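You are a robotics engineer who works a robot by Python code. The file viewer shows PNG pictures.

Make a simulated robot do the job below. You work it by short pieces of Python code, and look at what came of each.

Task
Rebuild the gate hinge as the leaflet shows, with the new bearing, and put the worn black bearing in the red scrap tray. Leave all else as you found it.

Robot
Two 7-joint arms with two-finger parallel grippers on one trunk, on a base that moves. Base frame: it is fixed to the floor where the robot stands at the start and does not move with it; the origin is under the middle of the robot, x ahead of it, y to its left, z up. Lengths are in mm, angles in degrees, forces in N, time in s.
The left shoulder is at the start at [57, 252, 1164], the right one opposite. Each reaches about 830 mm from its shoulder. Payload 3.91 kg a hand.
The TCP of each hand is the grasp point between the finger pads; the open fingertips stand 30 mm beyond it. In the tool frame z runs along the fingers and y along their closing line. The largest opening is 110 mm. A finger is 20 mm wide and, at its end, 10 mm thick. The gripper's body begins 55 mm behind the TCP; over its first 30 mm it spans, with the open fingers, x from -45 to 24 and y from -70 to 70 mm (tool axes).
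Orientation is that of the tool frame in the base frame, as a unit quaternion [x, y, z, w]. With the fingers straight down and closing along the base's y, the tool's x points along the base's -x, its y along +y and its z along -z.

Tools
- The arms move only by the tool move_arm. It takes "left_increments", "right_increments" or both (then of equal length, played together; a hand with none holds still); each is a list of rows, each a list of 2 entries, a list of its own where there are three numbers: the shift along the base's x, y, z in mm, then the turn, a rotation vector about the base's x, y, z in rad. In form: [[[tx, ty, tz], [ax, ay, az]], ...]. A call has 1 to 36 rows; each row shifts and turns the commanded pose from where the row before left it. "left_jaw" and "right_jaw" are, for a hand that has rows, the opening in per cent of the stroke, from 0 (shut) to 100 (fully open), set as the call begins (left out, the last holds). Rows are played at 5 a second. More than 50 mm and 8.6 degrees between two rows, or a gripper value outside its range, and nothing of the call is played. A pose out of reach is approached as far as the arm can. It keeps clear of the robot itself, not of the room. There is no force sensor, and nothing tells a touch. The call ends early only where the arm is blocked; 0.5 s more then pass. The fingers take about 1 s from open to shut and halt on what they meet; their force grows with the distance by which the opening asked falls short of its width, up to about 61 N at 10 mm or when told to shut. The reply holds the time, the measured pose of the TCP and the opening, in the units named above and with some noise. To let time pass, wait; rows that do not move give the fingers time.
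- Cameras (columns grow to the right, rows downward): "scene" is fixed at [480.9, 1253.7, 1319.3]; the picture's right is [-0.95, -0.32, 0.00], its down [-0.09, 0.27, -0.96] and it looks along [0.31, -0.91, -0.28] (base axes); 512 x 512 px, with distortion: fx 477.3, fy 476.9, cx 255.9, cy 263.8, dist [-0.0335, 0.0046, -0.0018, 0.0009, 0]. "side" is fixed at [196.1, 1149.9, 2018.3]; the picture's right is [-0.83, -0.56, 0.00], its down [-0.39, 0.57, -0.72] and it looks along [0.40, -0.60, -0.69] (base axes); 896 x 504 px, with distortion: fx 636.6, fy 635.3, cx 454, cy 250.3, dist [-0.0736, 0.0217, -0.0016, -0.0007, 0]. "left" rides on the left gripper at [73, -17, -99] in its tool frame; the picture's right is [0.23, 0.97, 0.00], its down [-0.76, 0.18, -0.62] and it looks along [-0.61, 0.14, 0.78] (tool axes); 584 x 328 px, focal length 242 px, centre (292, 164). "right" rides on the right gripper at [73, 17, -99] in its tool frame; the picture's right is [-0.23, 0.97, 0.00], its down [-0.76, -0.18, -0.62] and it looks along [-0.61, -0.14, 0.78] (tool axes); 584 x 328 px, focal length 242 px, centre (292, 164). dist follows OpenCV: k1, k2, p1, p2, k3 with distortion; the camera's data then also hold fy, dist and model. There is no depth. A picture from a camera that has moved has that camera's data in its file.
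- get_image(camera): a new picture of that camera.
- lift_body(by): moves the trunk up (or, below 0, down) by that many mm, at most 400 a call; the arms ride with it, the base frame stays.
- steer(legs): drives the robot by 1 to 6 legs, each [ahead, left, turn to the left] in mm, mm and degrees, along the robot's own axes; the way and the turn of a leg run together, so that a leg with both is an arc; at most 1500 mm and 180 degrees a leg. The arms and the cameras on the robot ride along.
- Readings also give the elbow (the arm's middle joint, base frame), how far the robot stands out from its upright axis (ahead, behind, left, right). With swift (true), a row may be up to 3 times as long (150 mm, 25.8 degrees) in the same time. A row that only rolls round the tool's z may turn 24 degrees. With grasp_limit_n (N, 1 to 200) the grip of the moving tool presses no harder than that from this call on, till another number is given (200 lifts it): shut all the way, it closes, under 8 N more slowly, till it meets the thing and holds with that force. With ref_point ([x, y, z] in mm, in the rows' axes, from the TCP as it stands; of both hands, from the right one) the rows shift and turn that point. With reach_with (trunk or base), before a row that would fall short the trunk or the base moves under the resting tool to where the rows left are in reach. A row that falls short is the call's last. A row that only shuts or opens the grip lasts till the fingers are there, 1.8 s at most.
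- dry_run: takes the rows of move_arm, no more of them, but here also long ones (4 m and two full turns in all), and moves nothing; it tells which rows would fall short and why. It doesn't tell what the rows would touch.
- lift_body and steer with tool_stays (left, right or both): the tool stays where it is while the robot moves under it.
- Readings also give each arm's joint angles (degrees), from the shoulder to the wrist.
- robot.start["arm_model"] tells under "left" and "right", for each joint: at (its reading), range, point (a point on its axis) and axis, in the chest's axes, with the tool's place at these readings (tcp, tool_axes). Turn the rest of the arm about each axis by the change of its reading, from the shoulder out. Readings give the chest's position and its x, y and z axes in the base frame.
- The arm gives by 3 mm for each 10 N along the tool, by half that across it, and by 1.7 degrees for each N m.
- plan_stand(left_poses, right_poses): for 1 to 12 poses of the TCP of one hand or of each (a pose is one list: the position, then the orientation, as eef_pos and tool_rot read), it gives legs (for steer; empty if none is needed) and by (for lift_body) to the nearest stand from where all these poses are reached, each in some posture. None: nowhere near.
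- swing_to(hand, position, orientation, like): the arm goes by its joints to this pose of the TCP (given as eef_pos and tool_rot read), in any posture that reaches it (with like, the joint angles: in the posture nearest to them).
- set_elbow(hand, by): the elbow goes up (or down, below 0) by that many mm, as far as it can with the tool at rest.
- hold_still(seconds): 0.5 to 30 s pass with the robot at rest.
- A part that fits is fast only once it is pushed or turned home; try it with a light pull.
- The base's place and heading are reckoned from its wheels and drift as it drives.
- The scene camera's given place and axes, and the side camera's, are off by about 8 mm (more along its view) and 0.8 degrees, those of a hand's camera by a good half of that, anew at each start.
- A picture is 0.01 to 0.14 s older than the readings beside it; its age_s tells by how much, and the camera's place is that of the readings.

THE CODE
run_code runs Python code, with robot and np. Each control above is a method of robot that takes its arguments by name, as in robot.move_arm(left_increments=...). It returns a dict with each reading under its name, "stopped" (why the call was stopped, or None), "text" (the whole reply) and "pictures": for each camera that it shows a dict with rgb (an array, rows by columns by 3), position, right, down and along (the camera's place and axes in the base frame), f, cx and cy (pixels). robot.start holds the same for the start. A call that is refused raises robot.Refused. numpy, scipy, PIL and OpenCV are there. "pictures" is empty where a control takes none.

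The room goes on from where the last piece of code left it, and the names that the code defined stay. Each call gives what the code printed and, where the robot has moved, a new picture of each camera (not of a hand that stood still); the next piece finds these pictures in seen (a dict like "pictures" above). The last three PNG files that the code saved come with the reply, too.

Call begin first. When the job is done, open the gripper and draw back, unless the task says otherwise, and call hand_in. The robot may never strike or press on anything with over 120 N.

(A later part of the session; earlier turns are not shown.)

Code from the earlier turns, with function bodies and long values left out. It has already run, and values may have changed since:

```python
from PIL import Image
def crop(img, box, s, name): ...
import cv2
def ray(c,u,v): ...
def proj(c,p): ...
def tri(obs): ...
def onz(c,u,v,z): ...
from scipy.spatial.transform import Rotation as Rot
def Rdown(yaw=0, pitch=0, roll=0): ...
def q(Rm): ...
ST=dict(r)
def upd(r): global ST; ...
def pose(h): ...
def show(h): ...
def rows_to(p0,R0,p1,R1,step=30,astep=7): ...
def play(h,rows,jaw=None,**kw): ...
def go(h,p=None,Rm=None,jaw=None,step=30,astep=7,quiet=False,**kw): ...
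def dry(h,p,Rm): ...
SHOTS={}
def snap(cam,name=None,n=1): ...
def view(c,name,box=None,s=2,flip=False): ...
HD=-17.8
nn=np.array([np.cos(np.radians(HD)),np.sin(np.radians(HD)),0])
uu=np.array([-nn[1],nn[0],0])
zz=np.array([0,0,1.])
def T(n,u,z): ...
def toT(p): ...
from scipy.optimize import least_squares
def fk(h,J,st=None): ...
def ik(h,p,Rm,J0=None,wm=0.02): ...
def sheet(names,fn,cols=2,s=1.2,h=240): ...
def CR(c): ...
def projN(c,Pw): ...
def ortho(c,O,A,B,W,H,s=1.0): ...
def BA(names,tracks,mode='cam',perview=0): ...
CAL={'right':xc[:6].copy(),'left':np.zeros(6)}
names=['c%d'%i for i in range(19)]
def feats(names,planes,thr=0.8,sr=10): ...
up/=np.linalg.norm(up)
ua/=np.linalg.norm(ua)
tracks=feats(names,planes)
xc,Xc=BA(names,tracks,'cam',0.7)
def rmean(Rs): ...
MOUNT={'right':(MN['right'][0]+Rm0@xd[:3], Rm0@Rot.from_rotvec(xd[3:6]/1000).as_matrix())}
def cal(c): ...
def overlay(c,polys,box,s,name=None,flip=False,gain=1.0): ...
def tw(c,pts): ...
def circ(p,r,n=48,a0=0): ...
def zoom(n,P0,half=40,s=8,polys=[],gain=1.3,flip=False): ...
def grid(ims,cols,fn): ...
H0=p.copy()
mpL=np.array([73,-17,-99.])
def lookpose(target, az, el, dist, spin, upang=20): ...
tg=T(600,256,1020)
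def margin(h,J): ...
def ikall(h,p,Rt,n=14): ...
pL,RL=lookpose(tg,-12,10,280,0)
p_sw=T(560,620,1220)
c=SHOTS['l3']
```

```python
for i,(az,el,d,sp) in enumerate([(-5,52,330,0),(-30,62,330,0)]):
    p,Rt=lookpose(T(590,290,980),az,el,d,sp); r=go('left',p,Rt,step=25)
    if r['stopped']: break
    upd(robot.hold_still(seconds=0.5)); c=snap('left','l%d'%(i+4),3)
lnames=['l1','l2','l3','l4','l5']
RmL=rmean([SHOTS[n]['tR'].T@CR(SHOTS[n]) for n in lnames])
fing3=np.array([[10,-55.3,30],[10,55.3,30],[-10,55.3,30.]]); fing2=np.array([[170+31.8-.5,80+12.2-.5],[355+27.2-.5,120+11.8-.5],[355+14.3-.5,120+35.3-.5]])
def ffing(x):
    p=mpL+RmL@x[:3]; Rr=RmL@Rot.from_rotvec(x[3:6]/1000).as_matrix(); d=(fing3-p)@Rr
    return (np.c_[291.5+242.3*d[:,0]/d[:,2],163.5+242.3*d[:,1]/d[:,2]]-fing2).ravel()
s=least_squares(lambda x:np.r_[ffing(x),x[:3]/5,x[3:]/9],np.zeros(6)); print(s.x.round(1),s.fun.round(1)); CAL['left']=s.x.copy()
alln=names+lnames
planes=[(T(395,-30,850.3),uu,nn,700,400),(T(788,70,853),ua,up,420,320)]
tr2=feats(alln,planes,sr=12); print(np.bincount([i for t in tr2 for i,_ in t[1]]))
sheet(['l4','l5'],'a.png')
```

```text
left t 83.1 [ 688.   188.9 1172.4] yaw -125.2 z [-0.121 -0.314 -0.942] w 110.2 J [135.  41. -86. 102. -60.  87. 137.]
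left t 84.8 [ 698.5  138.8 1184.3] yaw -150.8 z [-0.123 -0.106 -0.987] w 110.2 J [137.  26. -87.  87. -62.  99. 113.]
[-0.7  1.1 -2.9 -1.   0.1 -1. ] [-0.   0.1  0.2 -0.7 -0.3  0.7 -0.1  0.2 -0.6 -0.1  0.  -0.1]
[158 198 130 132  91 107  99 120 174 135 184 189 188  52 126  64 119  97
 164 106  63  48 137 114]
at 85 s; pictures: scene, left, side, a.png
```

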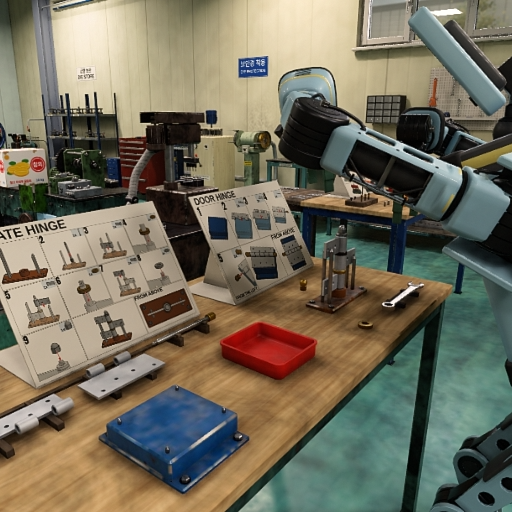

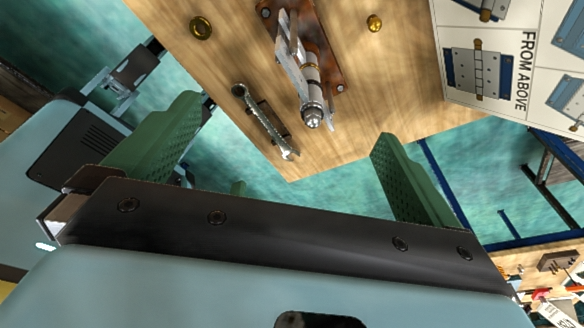

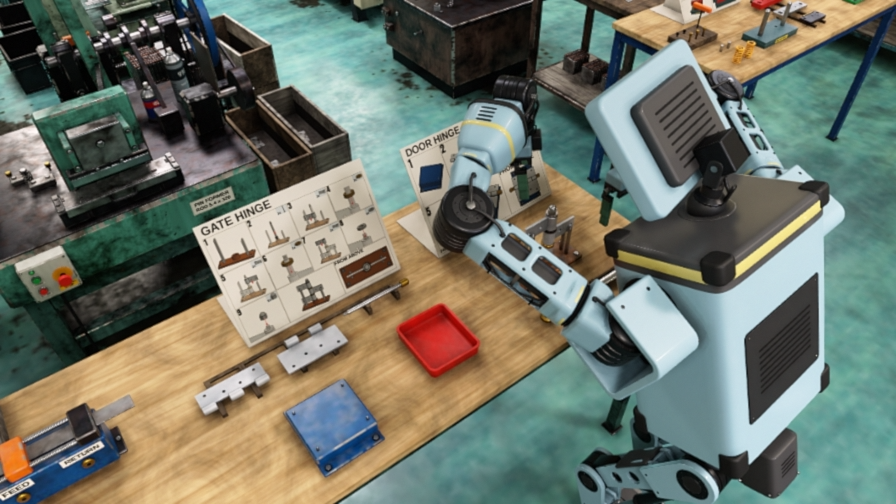

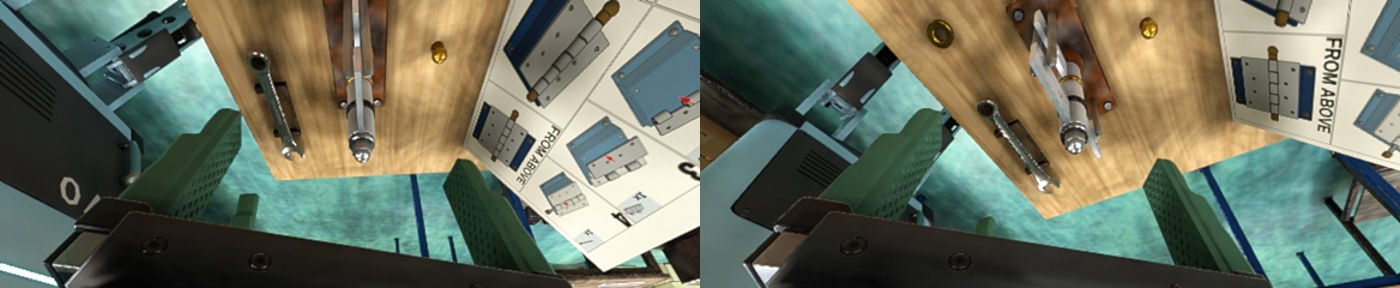

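```python
cs=[cal(SHOTS[n]) for n in alln]; LO=[]
for P0,tr,tb in tr2:
    ro=[(cs[i],*uv) for i,uv in tr if i<19]
    if len(ro)<3: continue
    p,e=tri(ro)
    if np.abs(e).max()>1.2: continue
    LO+=[(alln[i],p,uv) for i,uv in tr if i>=19]
print(len(LO))
def fl(x,mode):
    out=[]
    for n,p,uv in LO:
        c=SHOTS[n]
        p0,R0=(c['position'],CR(c)) if mode=='cam' else (c['tp']+c['tR']@mpL,c['tR']@RmL)
        d=(p-p0-R0@x[:3])@(R0@Rot.from_rotvec(x[3:]/1000).as_matrix()); out+=[291.5+242.3*d[0]/d[2]-uv[0],163.5+242.3*d[1]/d[2]-uv[1]]
    return np.r_[np.array(out)*0.3,ffing(x)*1.5]
res={}
for mode in('cam','tool'):
    s=least_squares(fl,CAL['left'],args=(mode,),loss='soft_l1',f_scale=0.3); res[mode]=s.x; print(mode,s.x.round(2),np.median(abs(s.fun[:-6]))/0.3,s.fun[-6:].round(1))
CAL['left']=res['cam']; MOUNT['left']=(mpL+RmL@res['tool'][:3],RmL@Rot.from_rotvec(res['tool'][3:]/1000).as_matrix())
pL,RL=lookpose(tg,-12,8,275,0)
go('left',*lookpose(tg,-12,35,330,0)); go('left',pL,RL,step=25); upd(robot.hold_still(seconds=0.5)); snap('left','l6',4)
AX=np.array([H0[0],H0[1],0.])
def ax(z): return AX+zz*z
def hexa(p,af,a0): return circ(p,af/np.sqrt(3),6,a0)
G=(0,255,0);B=(0,128,255)
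def model(): return [circ(ax(1021),14),(circ(ax(1014),14),G),(circ(ax(974),15),G),(circ(ax(967),15),G),(hexa(ax(1033),19,HD),B),(hexa(ax(1021),19,HD),B),ax(1042)]
grid([zoom(n,ax(1010),half=38,s=6,polys=model(),flip=False) for n in ['c1','c2','c3','c5','c10','c16','c17','l2','l6']],3,'a.png')
```

```text
323
cam [-2.1   1.29 -5.55 -3.4   3.48 -0.88] 0.3272213425609607 [ 4.7  0.6 -0.  -1.5 -0.5 -0.1]
tool [-1.57  1.26 -4.76 -3.17  2.31 -2.46] 0.36380630135855085 [ 3.2 -0.  -0.  -1.4 -0.7  0.2]
left t 86.7 [ 725.4  191.7 1176.2] yaw -130.2 z [-0.294 -0.517 -0.804] w 110.2 J [127.  44. -80.  93. -52.  84. 119.]
left t 88.0 [ 724.4  192.7 1081.4] yaw -125.8 z [-0.444 -0.776 -0.448] w 110.2 J [105.  53. -76.  97. -38.  66.  98.]
at 88 s; pictures: scene, left, side, a.png
```

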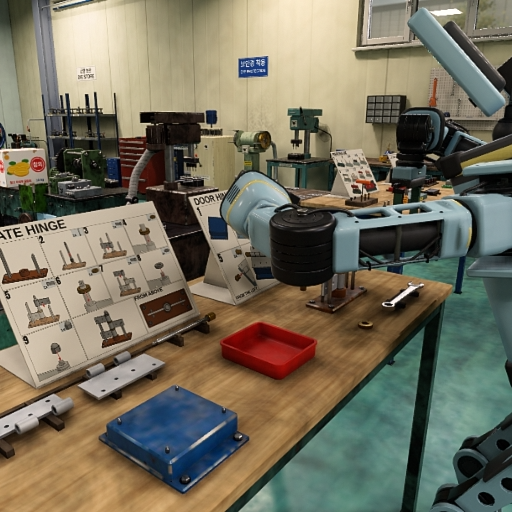

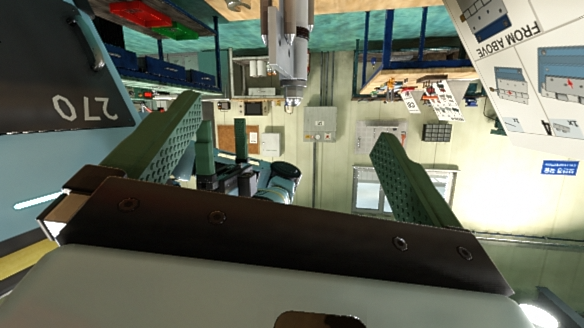

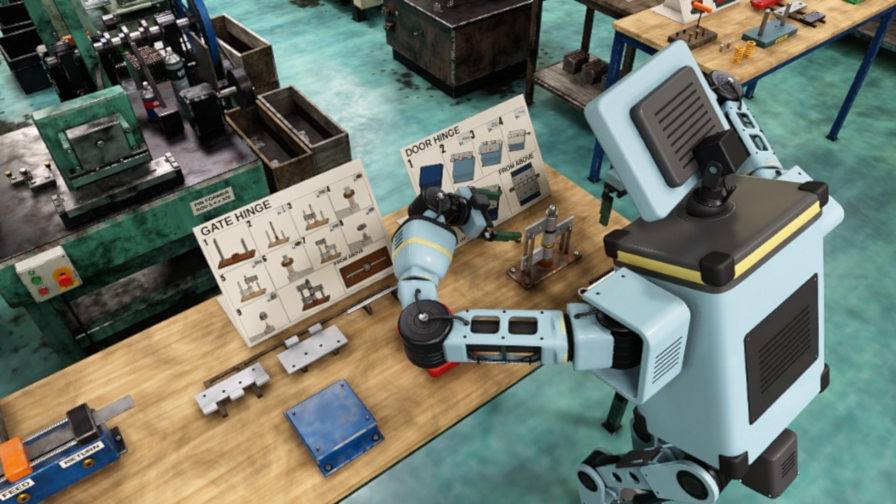

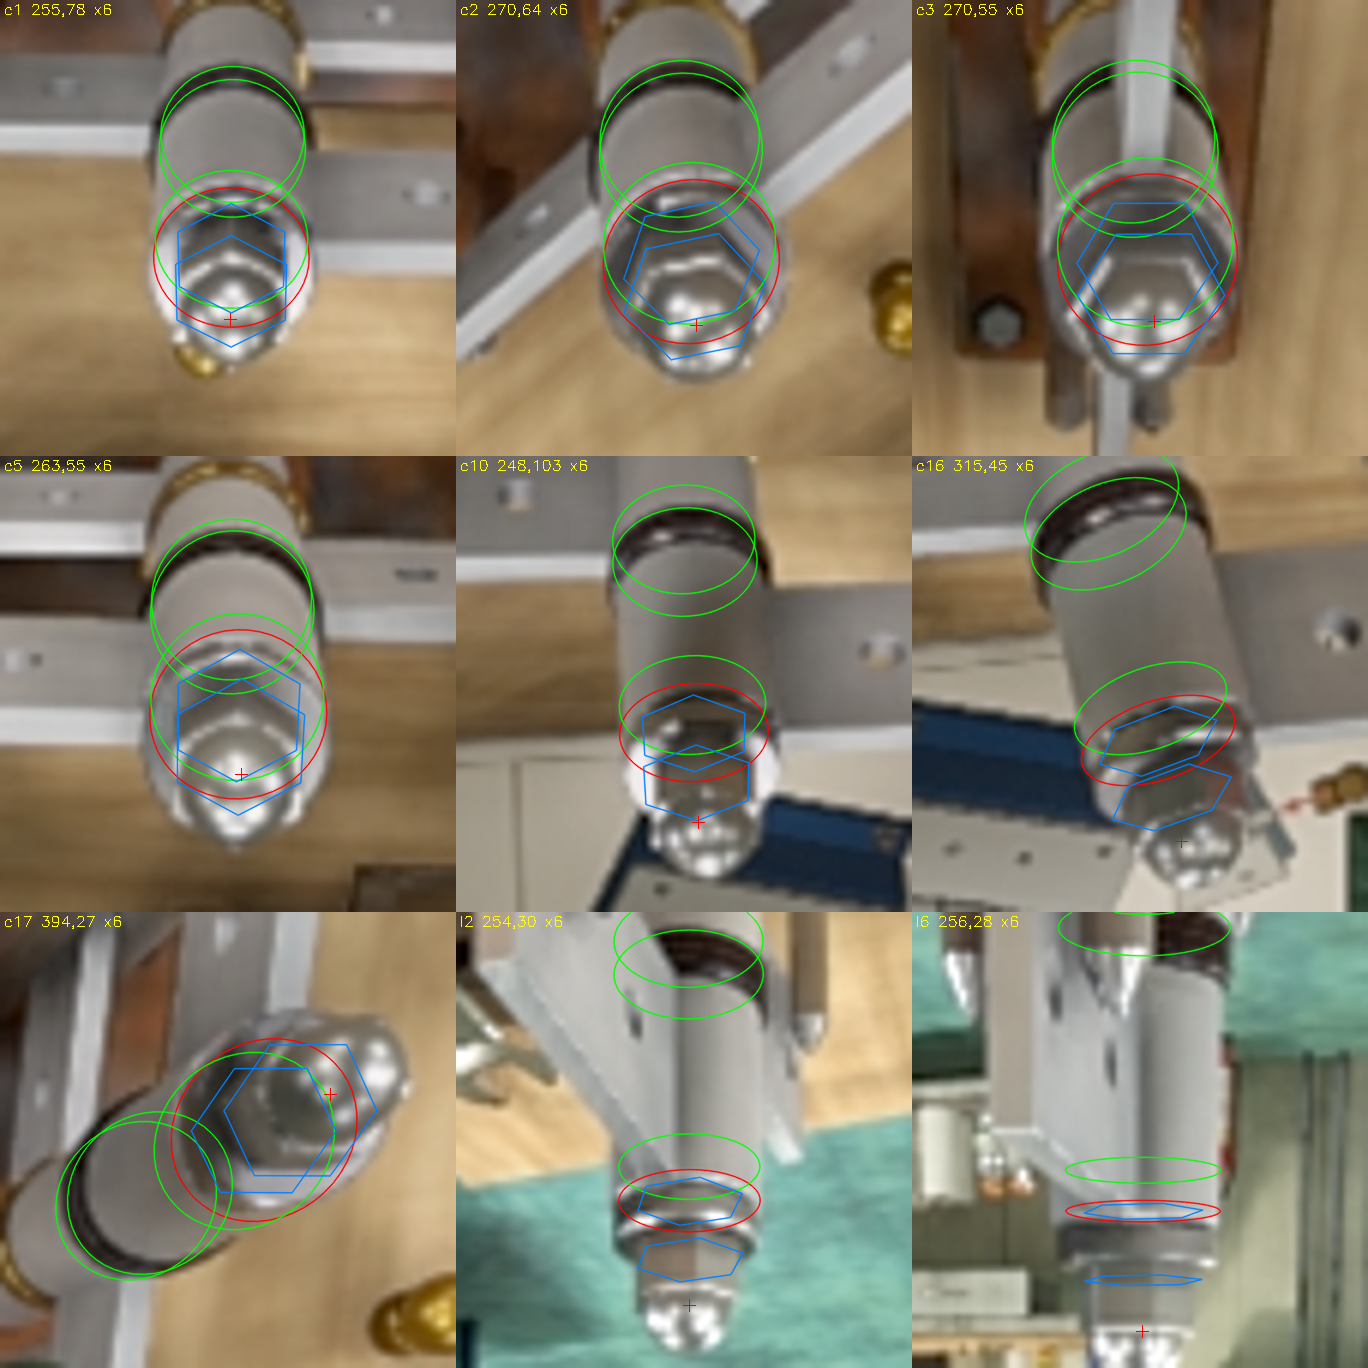

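```python
def model(): return [circ(ax(1030),14.5),(circ(ax(1024),14.5),G),(circ(ax(980),16),G),(circ(ax(972),16),G),(hexa(ax(1042),19,HD),B),(hexa(ax(1030),19,HD),B),ax(1052.5)]
grid([zoom(n,ax(1015),half=38,s=6,polys=model(),flip=False) for n in ['c1','c2','c3','c5','c10','c16','c17','l2','l6']],3,'a.png')
```

```text
at 88 s; pictures: a.png
```

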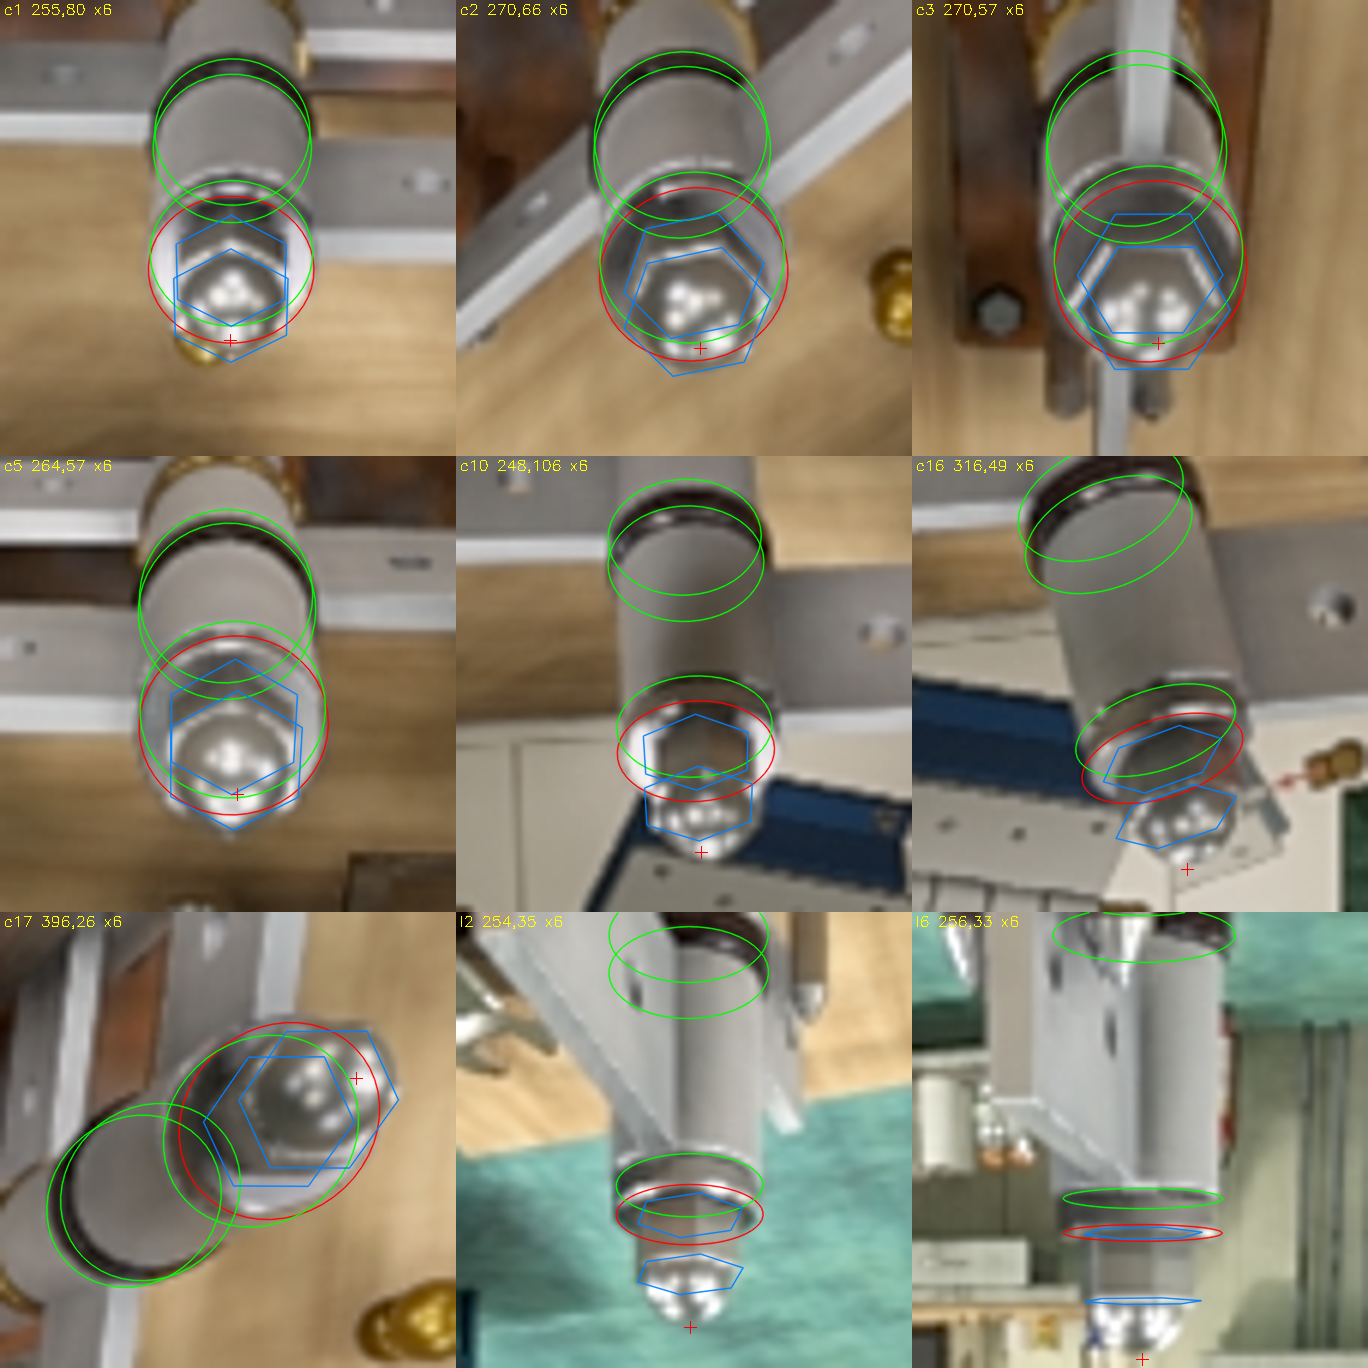

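```python
AX=T(599.3,256.0,0)
ZR=[[0,0,0],[0,0,0]]
def fused(h):
    c=cal(snap(h)); return c['fp'],c['fR']
def yawof(Rm): return (np.degrees(np.arctan2(-Rm[0,1],Rm[1,1]))-HD+180)%360-180
def servo(h,p,Rm,jaw=None,step=30,astep=7,it=3,tol=0.25,quiet=False,**kw):
    for i in range(it+1):
        p0,R0=fused(h); e=np.linalg.norm(p-p0); ea=np.degrees(np.linalg.norm(Rot.from_matrix(Rm@R0.T).as_rotvec()))
        if (e<tol and ea<0.2 and (jaw is None or i>0)) or i==it: break
        r=play(h,rows_to(p0,R0,p,Rm,step,astep)+[ZR],jaw,**kw)
        if r['stopped']: break
    if not quiet: rep(h)
def rep(h):
    p0,R0=fused(h); print(h,'t',ST['time'],'T',np.array([p0@nn,p0@uu,p0[2]]).round(2),'yaw %.2f'%yawof(R0),'tilt',np.degrees([R0[:,2]@nn,R0[:,2]@uu]).round(2),'w',ST[h+'_width'],'J',np.round(ST[h+'_joint angles']).astype(int))
def RY(y,pitch=0,roll=0): return Rdown(HD+y,pitch,roll)
def fingers(c):
    w=c['w']/2+0.3
    return [(tw(c,[[-10,sg*w,0],[-10,sg*w,30],[10,sg*w,30],[10,sg*w,0]]),(255,255,0)) for sg in(1,-1)]
def look(P0,polys=[],name=None,half=45,s=7,n=3,fn='a.png',halfL=None):
    cr=cal(snap('right',name and name+'r',n)); cl=cal(snap('left',name and name+'l',n))
    fg=fingers(cr)
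    a=zoom(cr,P0,half,s,polys+fg); b=zoom(cl,P0,half,s,polys+fg,flip=True)
    grid([a,b],2,fn); return cr,cl
go('right',T(520,220,1130),RY(0),jaw=32)
servo('right',ax(1090),RY(0))
def model(a0=0): return [circ(ax(1029.5),14.5),(hexa(ax(1041.5),19,HD+a0),B),(hexa(ax(1029.5),19,HD+a0),B)]
cr,cl=look(ax(1040),model(),'n0')
```

```text
right t 89.6 [ 562.5   49.5 1129. ] yaw -17.9 z [ 0.002 -0.002 -1.   ] w 35.0 J [133.  21. -82. 110. -69.  98. -88.]
right t 92.0 T [ 599.23  256.41 1091.67] yaw -0.15 tilt [-0.19 -0.25] w 35.0 J [ 129   12  -87   92  -75   96 -100]
at 92 s; pictures: scene, right, side, a.png
```

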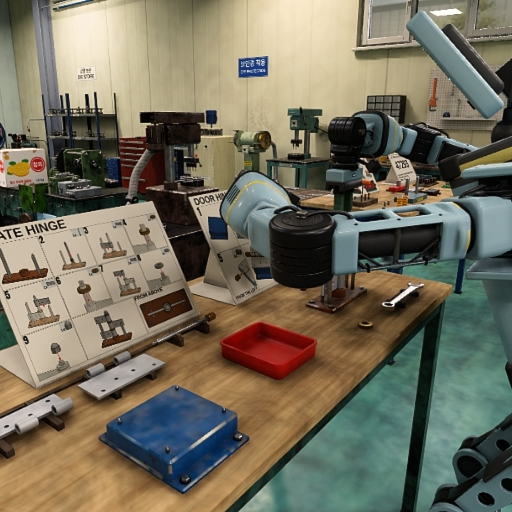

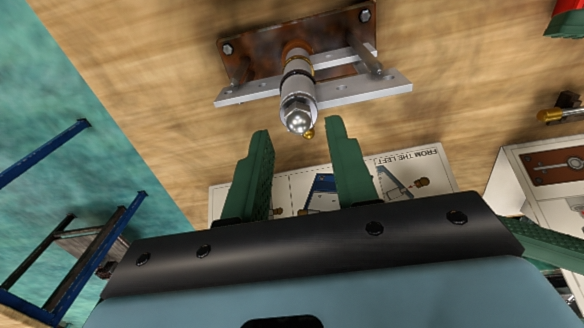

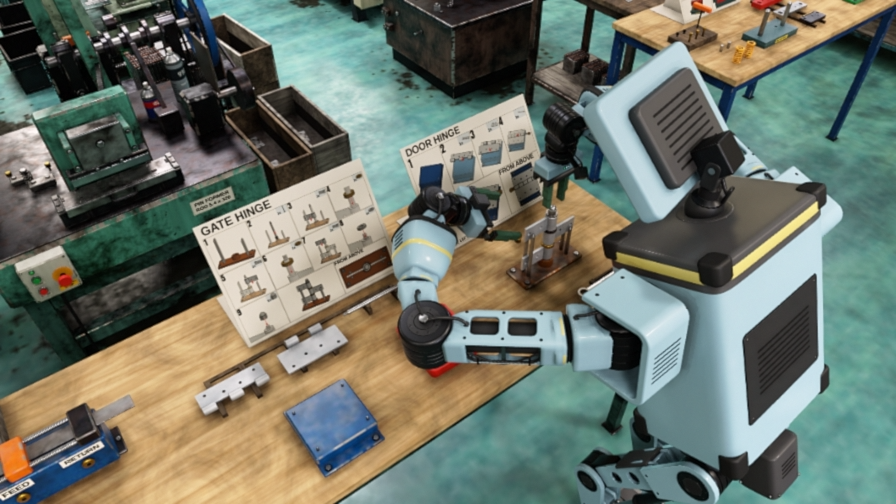

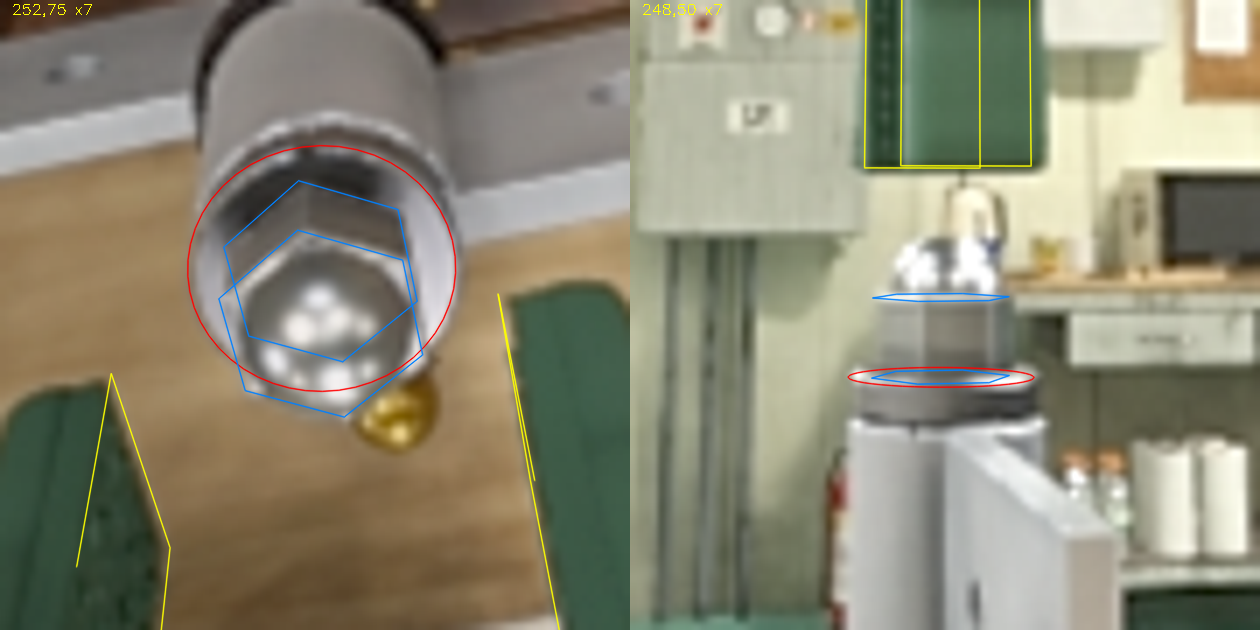

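```python
def stp(h,d=(0,0,0),rv=(0,0,0),n=1,z=1,jaw=None,**kw):
    d=np.array(d,float); rv=np.array(rv,float)
    return play(h,[[list(map(float,d/n)),list(map(float,rv/n))]]*n+[ZR]*z,jaw,**kw)
def rp2(h):
    c=snap(h); k=cal(c); x=CAL[h]; R1=CR(c)@Rot.from_rotvec(x[3:]/1000).as_matrix(); pc=c['position']+CR(c)@x[:3]-R1@MOUNT[h][1].T@MOUNT[h][0]
    print(ST['time'],'tool',toT(c['tp']),'cam',toT(pc),'chest',ST['chest position'])
rp2('right')
for d in [(0,0,0),(0,0,0),(0,0,2),(0,0,0),(0,0,-2),(0,0,0),(0,0,-1),(0,0,0)]:
    stp('right',d); print(d,end=' '); rp2('right')
```

```text
92.0 tool [ 599.8  256.  1092. ] cam [ 598.6  256.8 1091.3] chest [251.0, 189.0, 1165.7]
(0, 0, 0) 92.5 tool [ 599.9  256.1 1092. ] cam [ 598.7  256.9 1091.3] chest [251.0, 189.0, 1165.6]
(0, 0, 0) 93.0 tool [ 599.9  256.2 1091.9] cam [ 598.7  256.9 1091.2] chest [251.0, 188.9, 1165.6]
(0, 0, 2) 93.5 tool [ 600.9  257.9 1093.1] cam [ 599.5  257.6 1093. ] chest [251.0, 189.0, 1165.6]
(0, 0, 0) 94.0 tool [ 600.9  257.8 1093.1] cam [ 599.5  257.6 1092.9] chest [251.0, 189.0, 1165.6]
(0, 0, -2) 94.6 tool [ 599.9  256.2 1091.1] cam [ 598.8  257.2 1090.8] chest [251.0, 188.9, 1165.6]
(0, 0, 0) 95.1 tool [ 599.9  256.2 1091.1] cam [ 598.9  257.2 1090.9] chest [251.0, 188.9, 1165.6]
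(0, 0, -1) 95.6 tool [ 599.9  256.4 1090.4] cam [ 598.5  256.3 1090.1] chest [251.0, 188.9, 1165.6]
(0, 0, 0) 96.1 tool [ 599.9  256.4 1090.4] cam [ 598.5  256.2 1090.1] chest [251.0, 188.9, 1165.6]
at 96 s; pictures: scene, side
```

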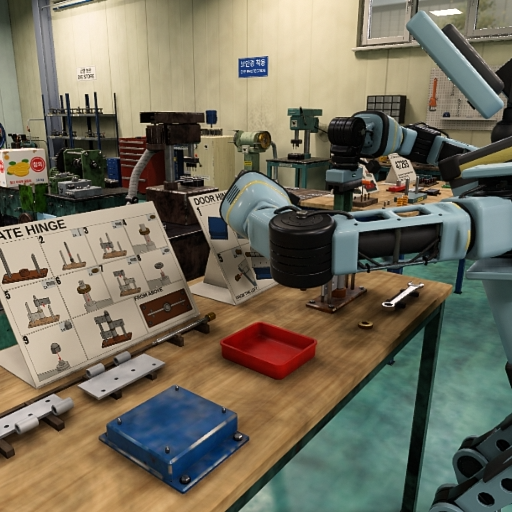

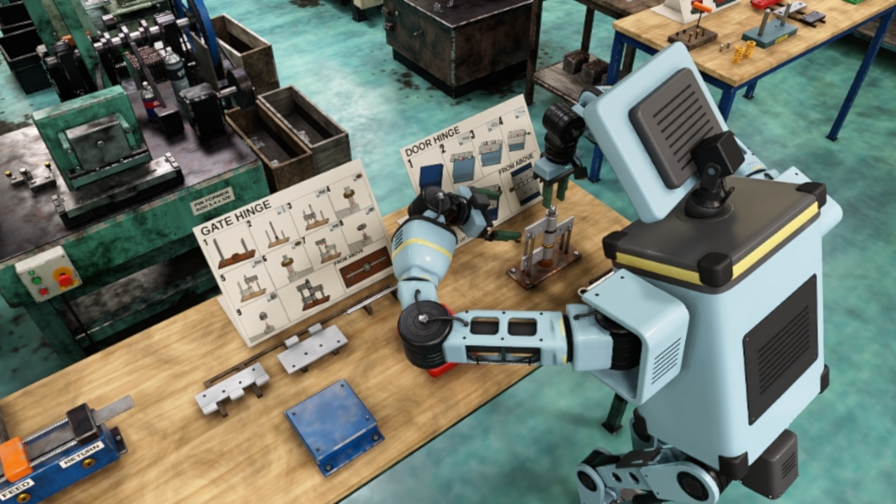

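```python
REF=[]
for i,n in enumerate(names):
    c=SHOTS[n]; d=dict(cal(c)); y=xc[8+6*i:14+6*i]
    d['position']=c['position']+CR(c)@xc[:3]+y[:3]; R1=Rot.from_rotvec(y[3:]/1000).as_matrix()@CR(c)@Rot.from_rotvec(xc[3:6]/1000).as_matrix()
    d['right'],d['down'],d['along']=R1.T; REF.append(d)
sh=np.mean([cal(SHOTS[n])['position']-d['position'] for n,d in zip(names,REF)],0); print('shift',sh)
for d in REF: d['position']=d['position']+sh
tb=np.array([t[2] for t in tracks]); Xt=Xc[tb]+sh; k=abs(Xt[:,2]-np.median(Xt[:,2]))<1
Tt=np.array([[p@nn,p@uu,p[2]] for p in Xt[k]]); co=np.linalg.lstsq(np.c_[Tt[:,0]-600,Tt[:,1]-256,np.ones(k.sum())],Tt[:,2],rcond=None)[0]; print('plane',co)
TZ=co[2]
MO=T(395,-30,TZ+co[0]*(395-600)+co[1]*(-30-256)); MA=uu+zz*co[1]; MB=nn+zz*co[0]
PL=[(MO,MA,MB,760,400),(T(788,70,853),ua,up,420,320)]
Xl=Xc[~tb]+sh
for it in range(3):
    m=Xl.mean(0); nrm=np.linalg.svd(Xl-m)[2][2]; dd=(Xl-m)@nrm; Xl=Xl[abs(dd)<max(0.6,2*dd.std())]
print(len(Xl),dd.std())
O2=PL[1][0]; O2=O2-nrm*((O2-m)@nrm); A2=ua-nrm*(ua@nrm); A2/=np.linalg.norm(A2); B2=up-nrm*(up@nrm); B2/=np.linalg.norm(B2); PL[1]=(O2,A2,B2,420,320)
def hp(im):
    g=np.log(cv2.cvtColor(im,cv2.COLOR_RGB2GRAY).astype(np.float32)+10); return cv2.GaussianBlur(g,(0,0),1.0)-cv2.GaussianBlur(g,(0,0),5)
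MAPS=[]
import warnings; warnings.simplefilter('ignore')
for pl in PL:
    st=[];cols=[]
    for c in REF:
        im,m,z=ortho(c,*pl); g=hp(im); m=cv2.erode(m,np.ones((15,15),np.uint8)); g[(m==0)|(z>480)]=np.nan; st.append(g)
        imf=im.astype(np.float32); imf[(m==0)|(z>480)]=np.nan; cols.append(imf)
    MAPS.append(np.nan_to_num(np.nanmedian(st,0)).astype(np.float32))
    if pl is PL[0]: MOS=np.nan_to_num(np.nanmedian(cols,0)).astype(np.uint8)
Image.fromarray(np.vstack([MOS,np.repeat(np.clip(MAPS[0]*1500+128,0,255).astype(np.uint8)[...,None],3,2)])).resize((1520,1600)).save('a.png')
```

```text
shift [ 0.40423238 -0.21717837  0.04613802]
plane [-5.52183100e-05 -1.84042965e-05  8.49547901e+02]
60 0.5723526871804022
at 96 s; pictures: a.png
```

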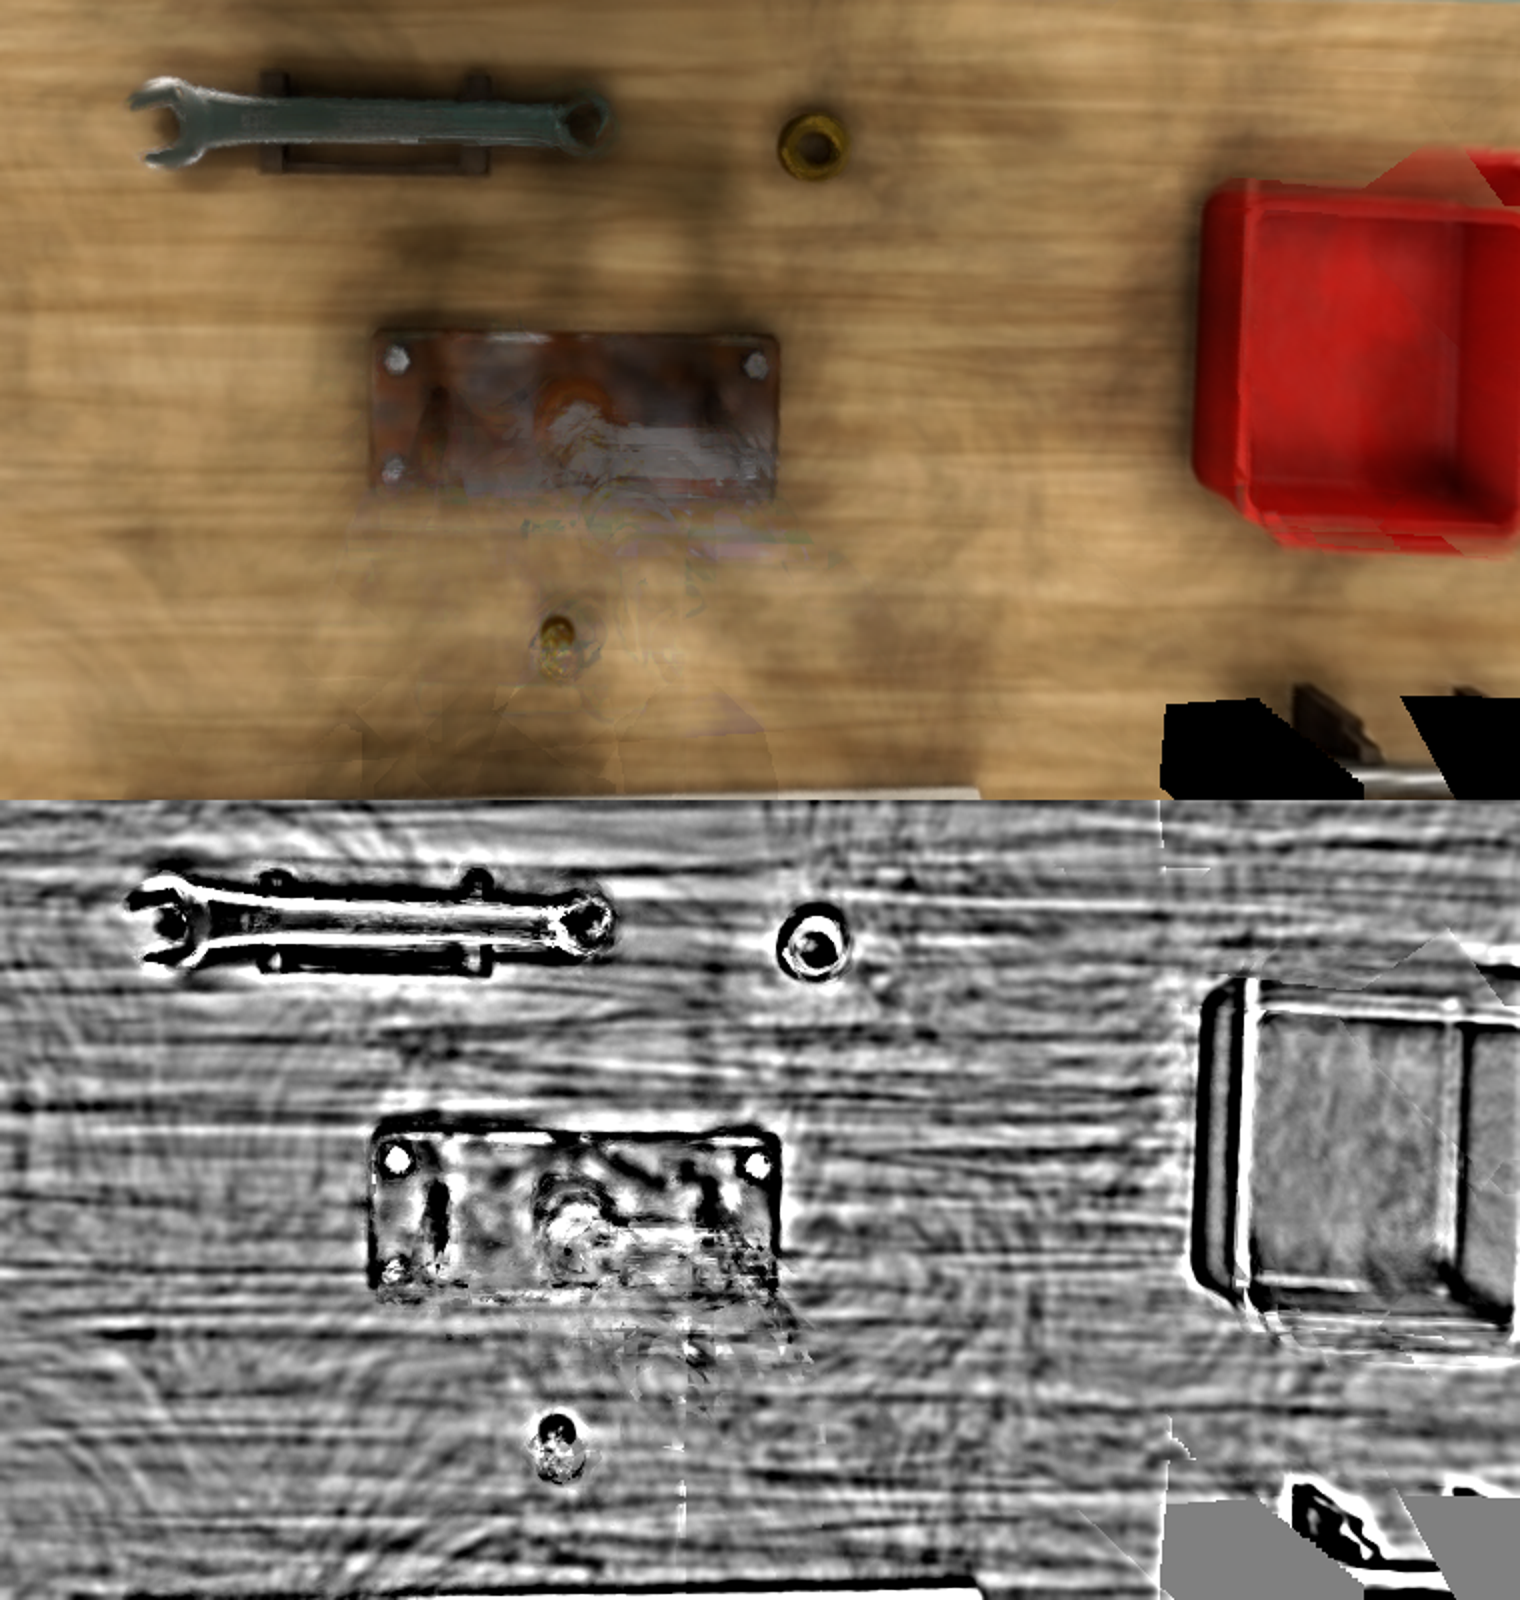

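```python
MM=np.ones((400,760),np.uint8)
for x0,y0,x1,y1 in [(55,28,315,95),(380,48,432,98),(178,156,398,290),(255,298,305,350),(585,60,760,290),(575,335,760,400),(0,388,760,400)]: MM[y0:y1,x0:x1]=0
def loc(c,verbose=False):
    c=cal(c)
    if c.get('loc'): return c
    im,m,z=ortho(c,*PL[0]); g=hp(im); hw=14; sr=4; P3=[];UV=[];W=[]
    O,A,B_,Wd,Ht=PL[0]
    for y in range(hw+sr,Ht-hw-sr,14):
        for x in range(hw+sr,Wd-hw-sr,14):
            if z[y,x]>450 or MM[y-hw:y+hw+1,x-hw:x+hw+1].min()==0 or m[y-hw-sr:y+hw+sr+1,x-hw-sr:x+hw+sr+1].min()==0: continue
            res=cv2.matchTemplate(g[y-hw-sr:y+hw+sr+1,x-hw-sr:x+hw+sr+1],MAPS[0][y-hw:y+hw+1,x-hw:x+hw+1],cv2.TM_CCOEFF_NORMED)
            _,mx,_,(a,b)=cv2.minMaxLoc(res)
            if mx<0.8 or a in(0,2*sr) or b in(0,2*sr): continue
            ca=res[b,a-1]-2*mx+res[b,a+1]; cb=res[b-1,a]-2*mx+res[b+1,a]
            if ca>-0.008 or cb>-0.008: continue
            da=0.5*(res[b,a-1]-res[b,a+1])/ca; db=0.5*(res[b-1,a]-res[b+1,a])/cb
            P3.append(O+x*A+y*B_); UV.append(projN(c,O+(x+a+da-sr)*A+(y+b+db-sr)*B_)[0]); W.append([np.sqrt(-ca),np.sqrt(-cb)])
    d=dict(c); d['loc']=True; d['nloc']=len(P3)
    if len(P3)<12: return d
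    P3=np.array(P3);UV=np.array(UV);W=np.array(W); R0=CR(c); dirs=np.c_[(UV[:,0]-291.5)/242.3,(UV[:,1]-163.5)/242.3,np.ones(len(UV))]
    def f(x):
        p=c['position']+x[:3]; dd=dirs@(Rot.from_rotvec(x[3:]/1000).as_matrix()@R0).T
        X=p+dd*((P3[:,2]-p[2])/dd[:,2])[:,None]; e=X-P3
        return np.r_[(e@uu)*W[:,0]*12,(e@nn)*W[:,1]*12,x[:3]/0.6,x[3:]/1.5]
    s=least_squares(f,np.zeros(6),loss='soft_l1',f_scale=1.0)
    R1=Rot.from_rotvec(s.x[3:]/1000).as_matrix()@R0; d['position']=c['position']+s.x[:3]; d['right'],d['down'],d['along']=R1.T
    mp,mR=MOUNT[c['cam']]; d['fR']=R1@mR.T; d['fp']=d['position']-d['fR']@mp; d['dx']=s.x
    if verbose: print('n',len(P3),'dx',s.x.round(2),'res',np.median(abs(s.fun)).round(2))
    return d
def rp2(h):
    c=snap(h,n=2); k=loc(c); x=CAL[h]; R1=CR(c)@Rot.from_rotvec(x[3:]/1000).as_matrix(); pc=c['position']+CR(c)@x[:3]-R1@MOUNT[h][1].T@MOUNT[h][0]
    print('tool',toT(c['tp']),'cam',toT(pc),'vis',np.array([k['fp']@nn,k['fp']@uu,k['fp'][2]]).round(2),k['nloc'])
rp2('right');rp2('right')
for d in [(0,0,2),(0,0,-2),(0,0,1),(0,0,1),(0,0,-1),(0,0,-1),nn*1,nn*1,-nn*1,-nn,uu,uu,-uu,-uu]:
    stp('right',d); print(toT(np.array(d,float)),end=' '); rp2('right')
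```

```text
tool [ 599.9  256.4 1090.4] cam [ 598.5  256.2 1090.1] vis [ 599.34  256.58 1090.28] 213
tool [ 599.9  256.4 1090.4] cam [ 598.5  256.2 1090.1] vis [ 599.37  256.59 1090.29] 210
[0. 0. 2.] tool [ 599.7  257.  1091.8] cam [ 598.   257.6 1092.4] vis [ 599.38  256.5  1091.48] 208
[ 0.  0. -2.] tool [ 599.6  256.6 1089.3] cam [ 597.6  256.7 1089.4] vis [ 599.35  256.49 1089.3 ] 210
[0. 0. 1.] tool [ 600.1  255.9 1090.6] cam [ 599.2  255.3 1090.4] vis [ 599.37  256.31 1090.34] 213
[0. 0. 1.] tool [ 601.3  256.8 1091.9] cam [ 600.   255.7 1092. ] vis [ 600.23  256.97 1091.55] 216
[ 0.  0. -1.] tool [ 600.8  257.8 1091.1] cam [ 597.9  257.6 1089.9] vis [ 600.11  257.16 1090.52] 211
[ 0.  0. -1.] tool [ 600.5  256.3 1088.8] cam [ 599.7  257.2 1089.1] vis [ 600.21  257.17 1089.33] 209
[1. 0. 0.] tool [ 601.8  256.  1089.2] cam [ 600.2  257.1 1089.3] vis [ 600.82  256.19 1089.34] 212
[1. 0. 0.] tool [ 603.3  256.1 1089.7] cam [ 600.9  256.3 1088.9] vis [ 601.77  256.59 1089.28] 212
[-1. -0. -0.] tool [ 602.2  258.5 1088.6] cam [ 599.6  257.4 1089.8] vis [ 601.17  257.6  1089.25] 211
[-1. -0. -0.] tool [ 600.1  256.  1088.6] cam [ 597.9  257.3 1089.5] vis [ 600.06  257.01 1089.24] 212
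[0. 1. 0.] tool [ 601.4  258.2 1089.7] cam [ 599.5  258.4 1089.8] vis [ 599.5   257.75 1090.28] 214
[0. 1. 0.] tool [ 601.1  260.2 1090.2] cam [ 599.4  258.8 1088.8] vis [ 599.78  259.47 1089.4 ] 212
[-0. -1. -0.] tool [ 600.5  258.5 1090.5] cam [ 599.8  258.1 1090.4] vis [ 599.68  257.98 1089.35] 211
[-0. -1. -0.] tool [ 599.7  256.1 1090.2] cam [ 598.9  256.3 1089.5] vis [ 600.    256.49 1089.47] 209
at 103 s; pictures: scene, side
```

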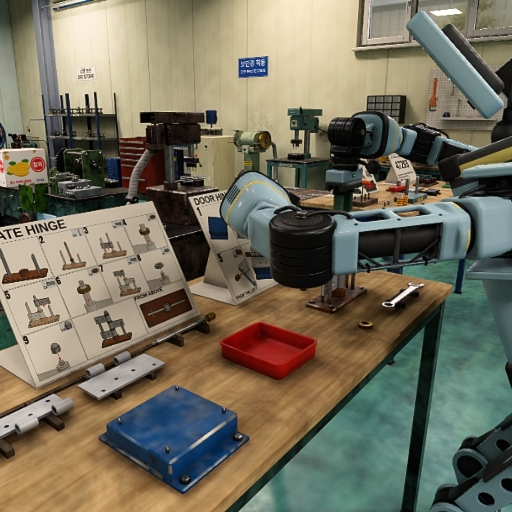

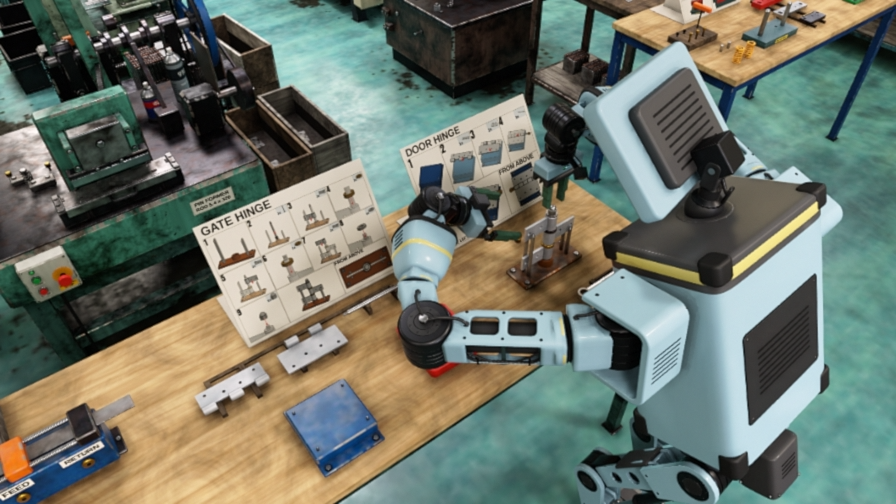

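```python
def fused(h):
    c=loc(snap(h,n=2)); return c['fp'],c['fR']
def servo(h,p,Rm,jaw=None,step=30,astep=7,it=4,tol=0.45,quiet=False,gain=0.85,**kw):
    for i in range(it+1):
        p0,R0=fused(h); e=np.linalg.norm(p-p0); rv=Rot.from_matrix(Rm@R0.T).as_rotvec(); ea=np.degrees(np.linalg.norm(rv))
        if (e<tol and ea<0.3 and (jaw is None or i>0)) or i==it: break
        g=1 if (e>3 or ea>2) else gain
        r=play(h,rows_to(p0,R0,p0+(p-p0)*g,Rot.from_rotvec(rv*g).as_matrix()@R0,step,astep)+[ZR],jaw,**kw)
        if r['stopped']: break
    if not quiet: rep(h)
def look(P0,polys=[],name=None,half=45,s=7,n=3,fn='a.png',fg=True,gain=1.3):
    cr=loc(snap('right',name and name+'r',n)); cl=cal(snap('left',name and name+'l',n))
    f=fingers(cr) if fg else []
    a=zoom(cr,P0,half,s,polys+f,gain=gain); b=zoom(cl,P0,half,s,polys+f,flip=True,gain=gain)
    grid([a,b],2,fn); return cr,cl
cr=loc(SHOTS['n0r'])
def model(a0=0): return [circ(ax(1029.5),14.3),(hexa(ax(1041.5),19,HD+a0),B),(circ(ax(974),16),G)]
grid([zoom(c,ax(1025),half=28,s=8,polys=model()) for c in [REF[1],REF[2],REF[3],REF[4],REF[5],cr,REF[11],REF[16],REF[17]]],3,'a.png')
```

```text
at 103 s; pictures: a.png
```

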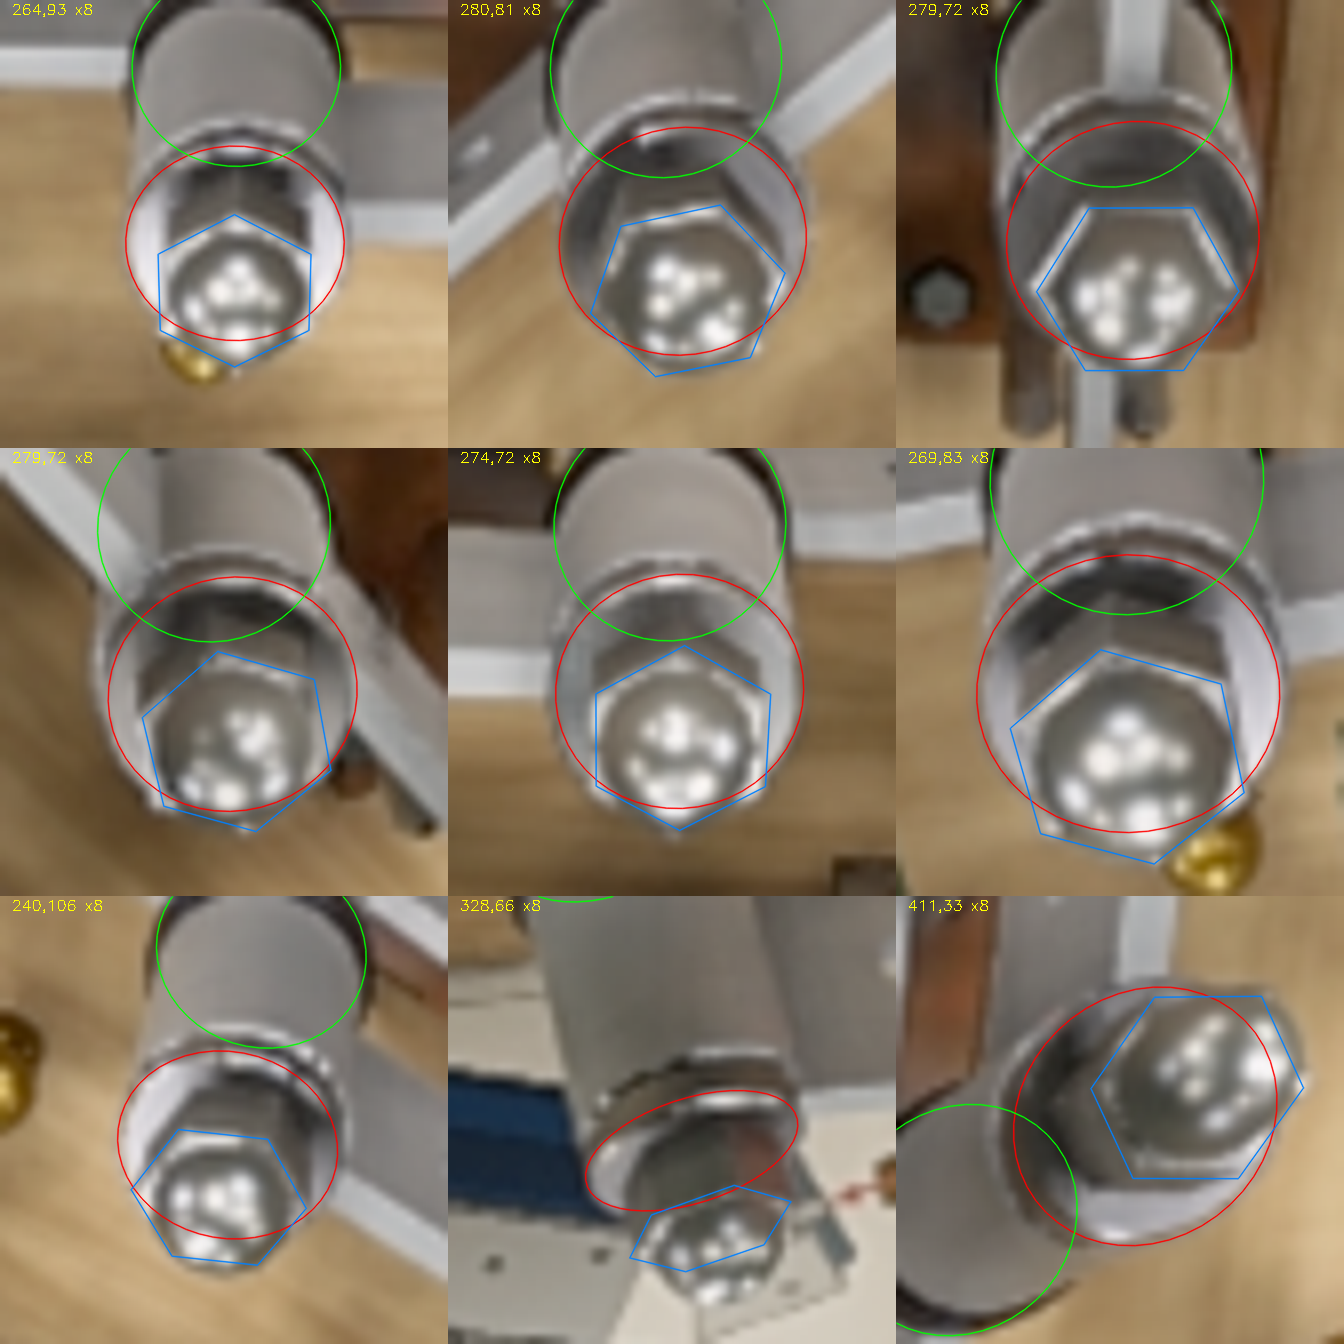

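```python
AX=T(599.1,256.3,0)
servo('right',ax(1062),RY(0),step=12)
stp('right',jaw=0,z=3); upd(robot.hold_still(seconds=0.5)); rep('right')
cr,cl=look(ax(1035),model(),'g0',fn='a.png')
for i in range(3):
    stp('right',rv=(0,0,np.radians(4))); rep('right')
cr,cl=look(ax(1035),model(),'g1',fn='b.png')
```

```text
right t 105.8 T [ 599.87  255.4  1062.06] yaw -0.22 tilt [-0.27 -0.3 ] w 35.0 J [127  13 -89  93 -78  94 -99]
right t 107.7 T [ 599.16  256.34 1062.02] yaw -0.23 tilt [-0.25 -0.31] w 17.7 J [127  13 -89  93 -78  94 -99]
right t 108.2 T [ 599.13  256.38 1062.02] yaw 2.86 tilt [-0.22 -0.33] w 17.7 J [ 126   13  -88   93  -78   94 -102]
right t 108.8 T [ 599.32  256.38 1062.01] yaw 7.23 tilt [-0.24 -0.34] w 17.7 J [ 126   13  -88   93  -78   94 -106]
right t 109.5 T [ 599.25  256.13 1061.95] yaw 11.36 tilt [-0.22 -0.27] w 17.7 J [ 126   13  -88   93  -78   94 -111]
at 110 s; pictures: scene, right, side, a.png, b.png
```

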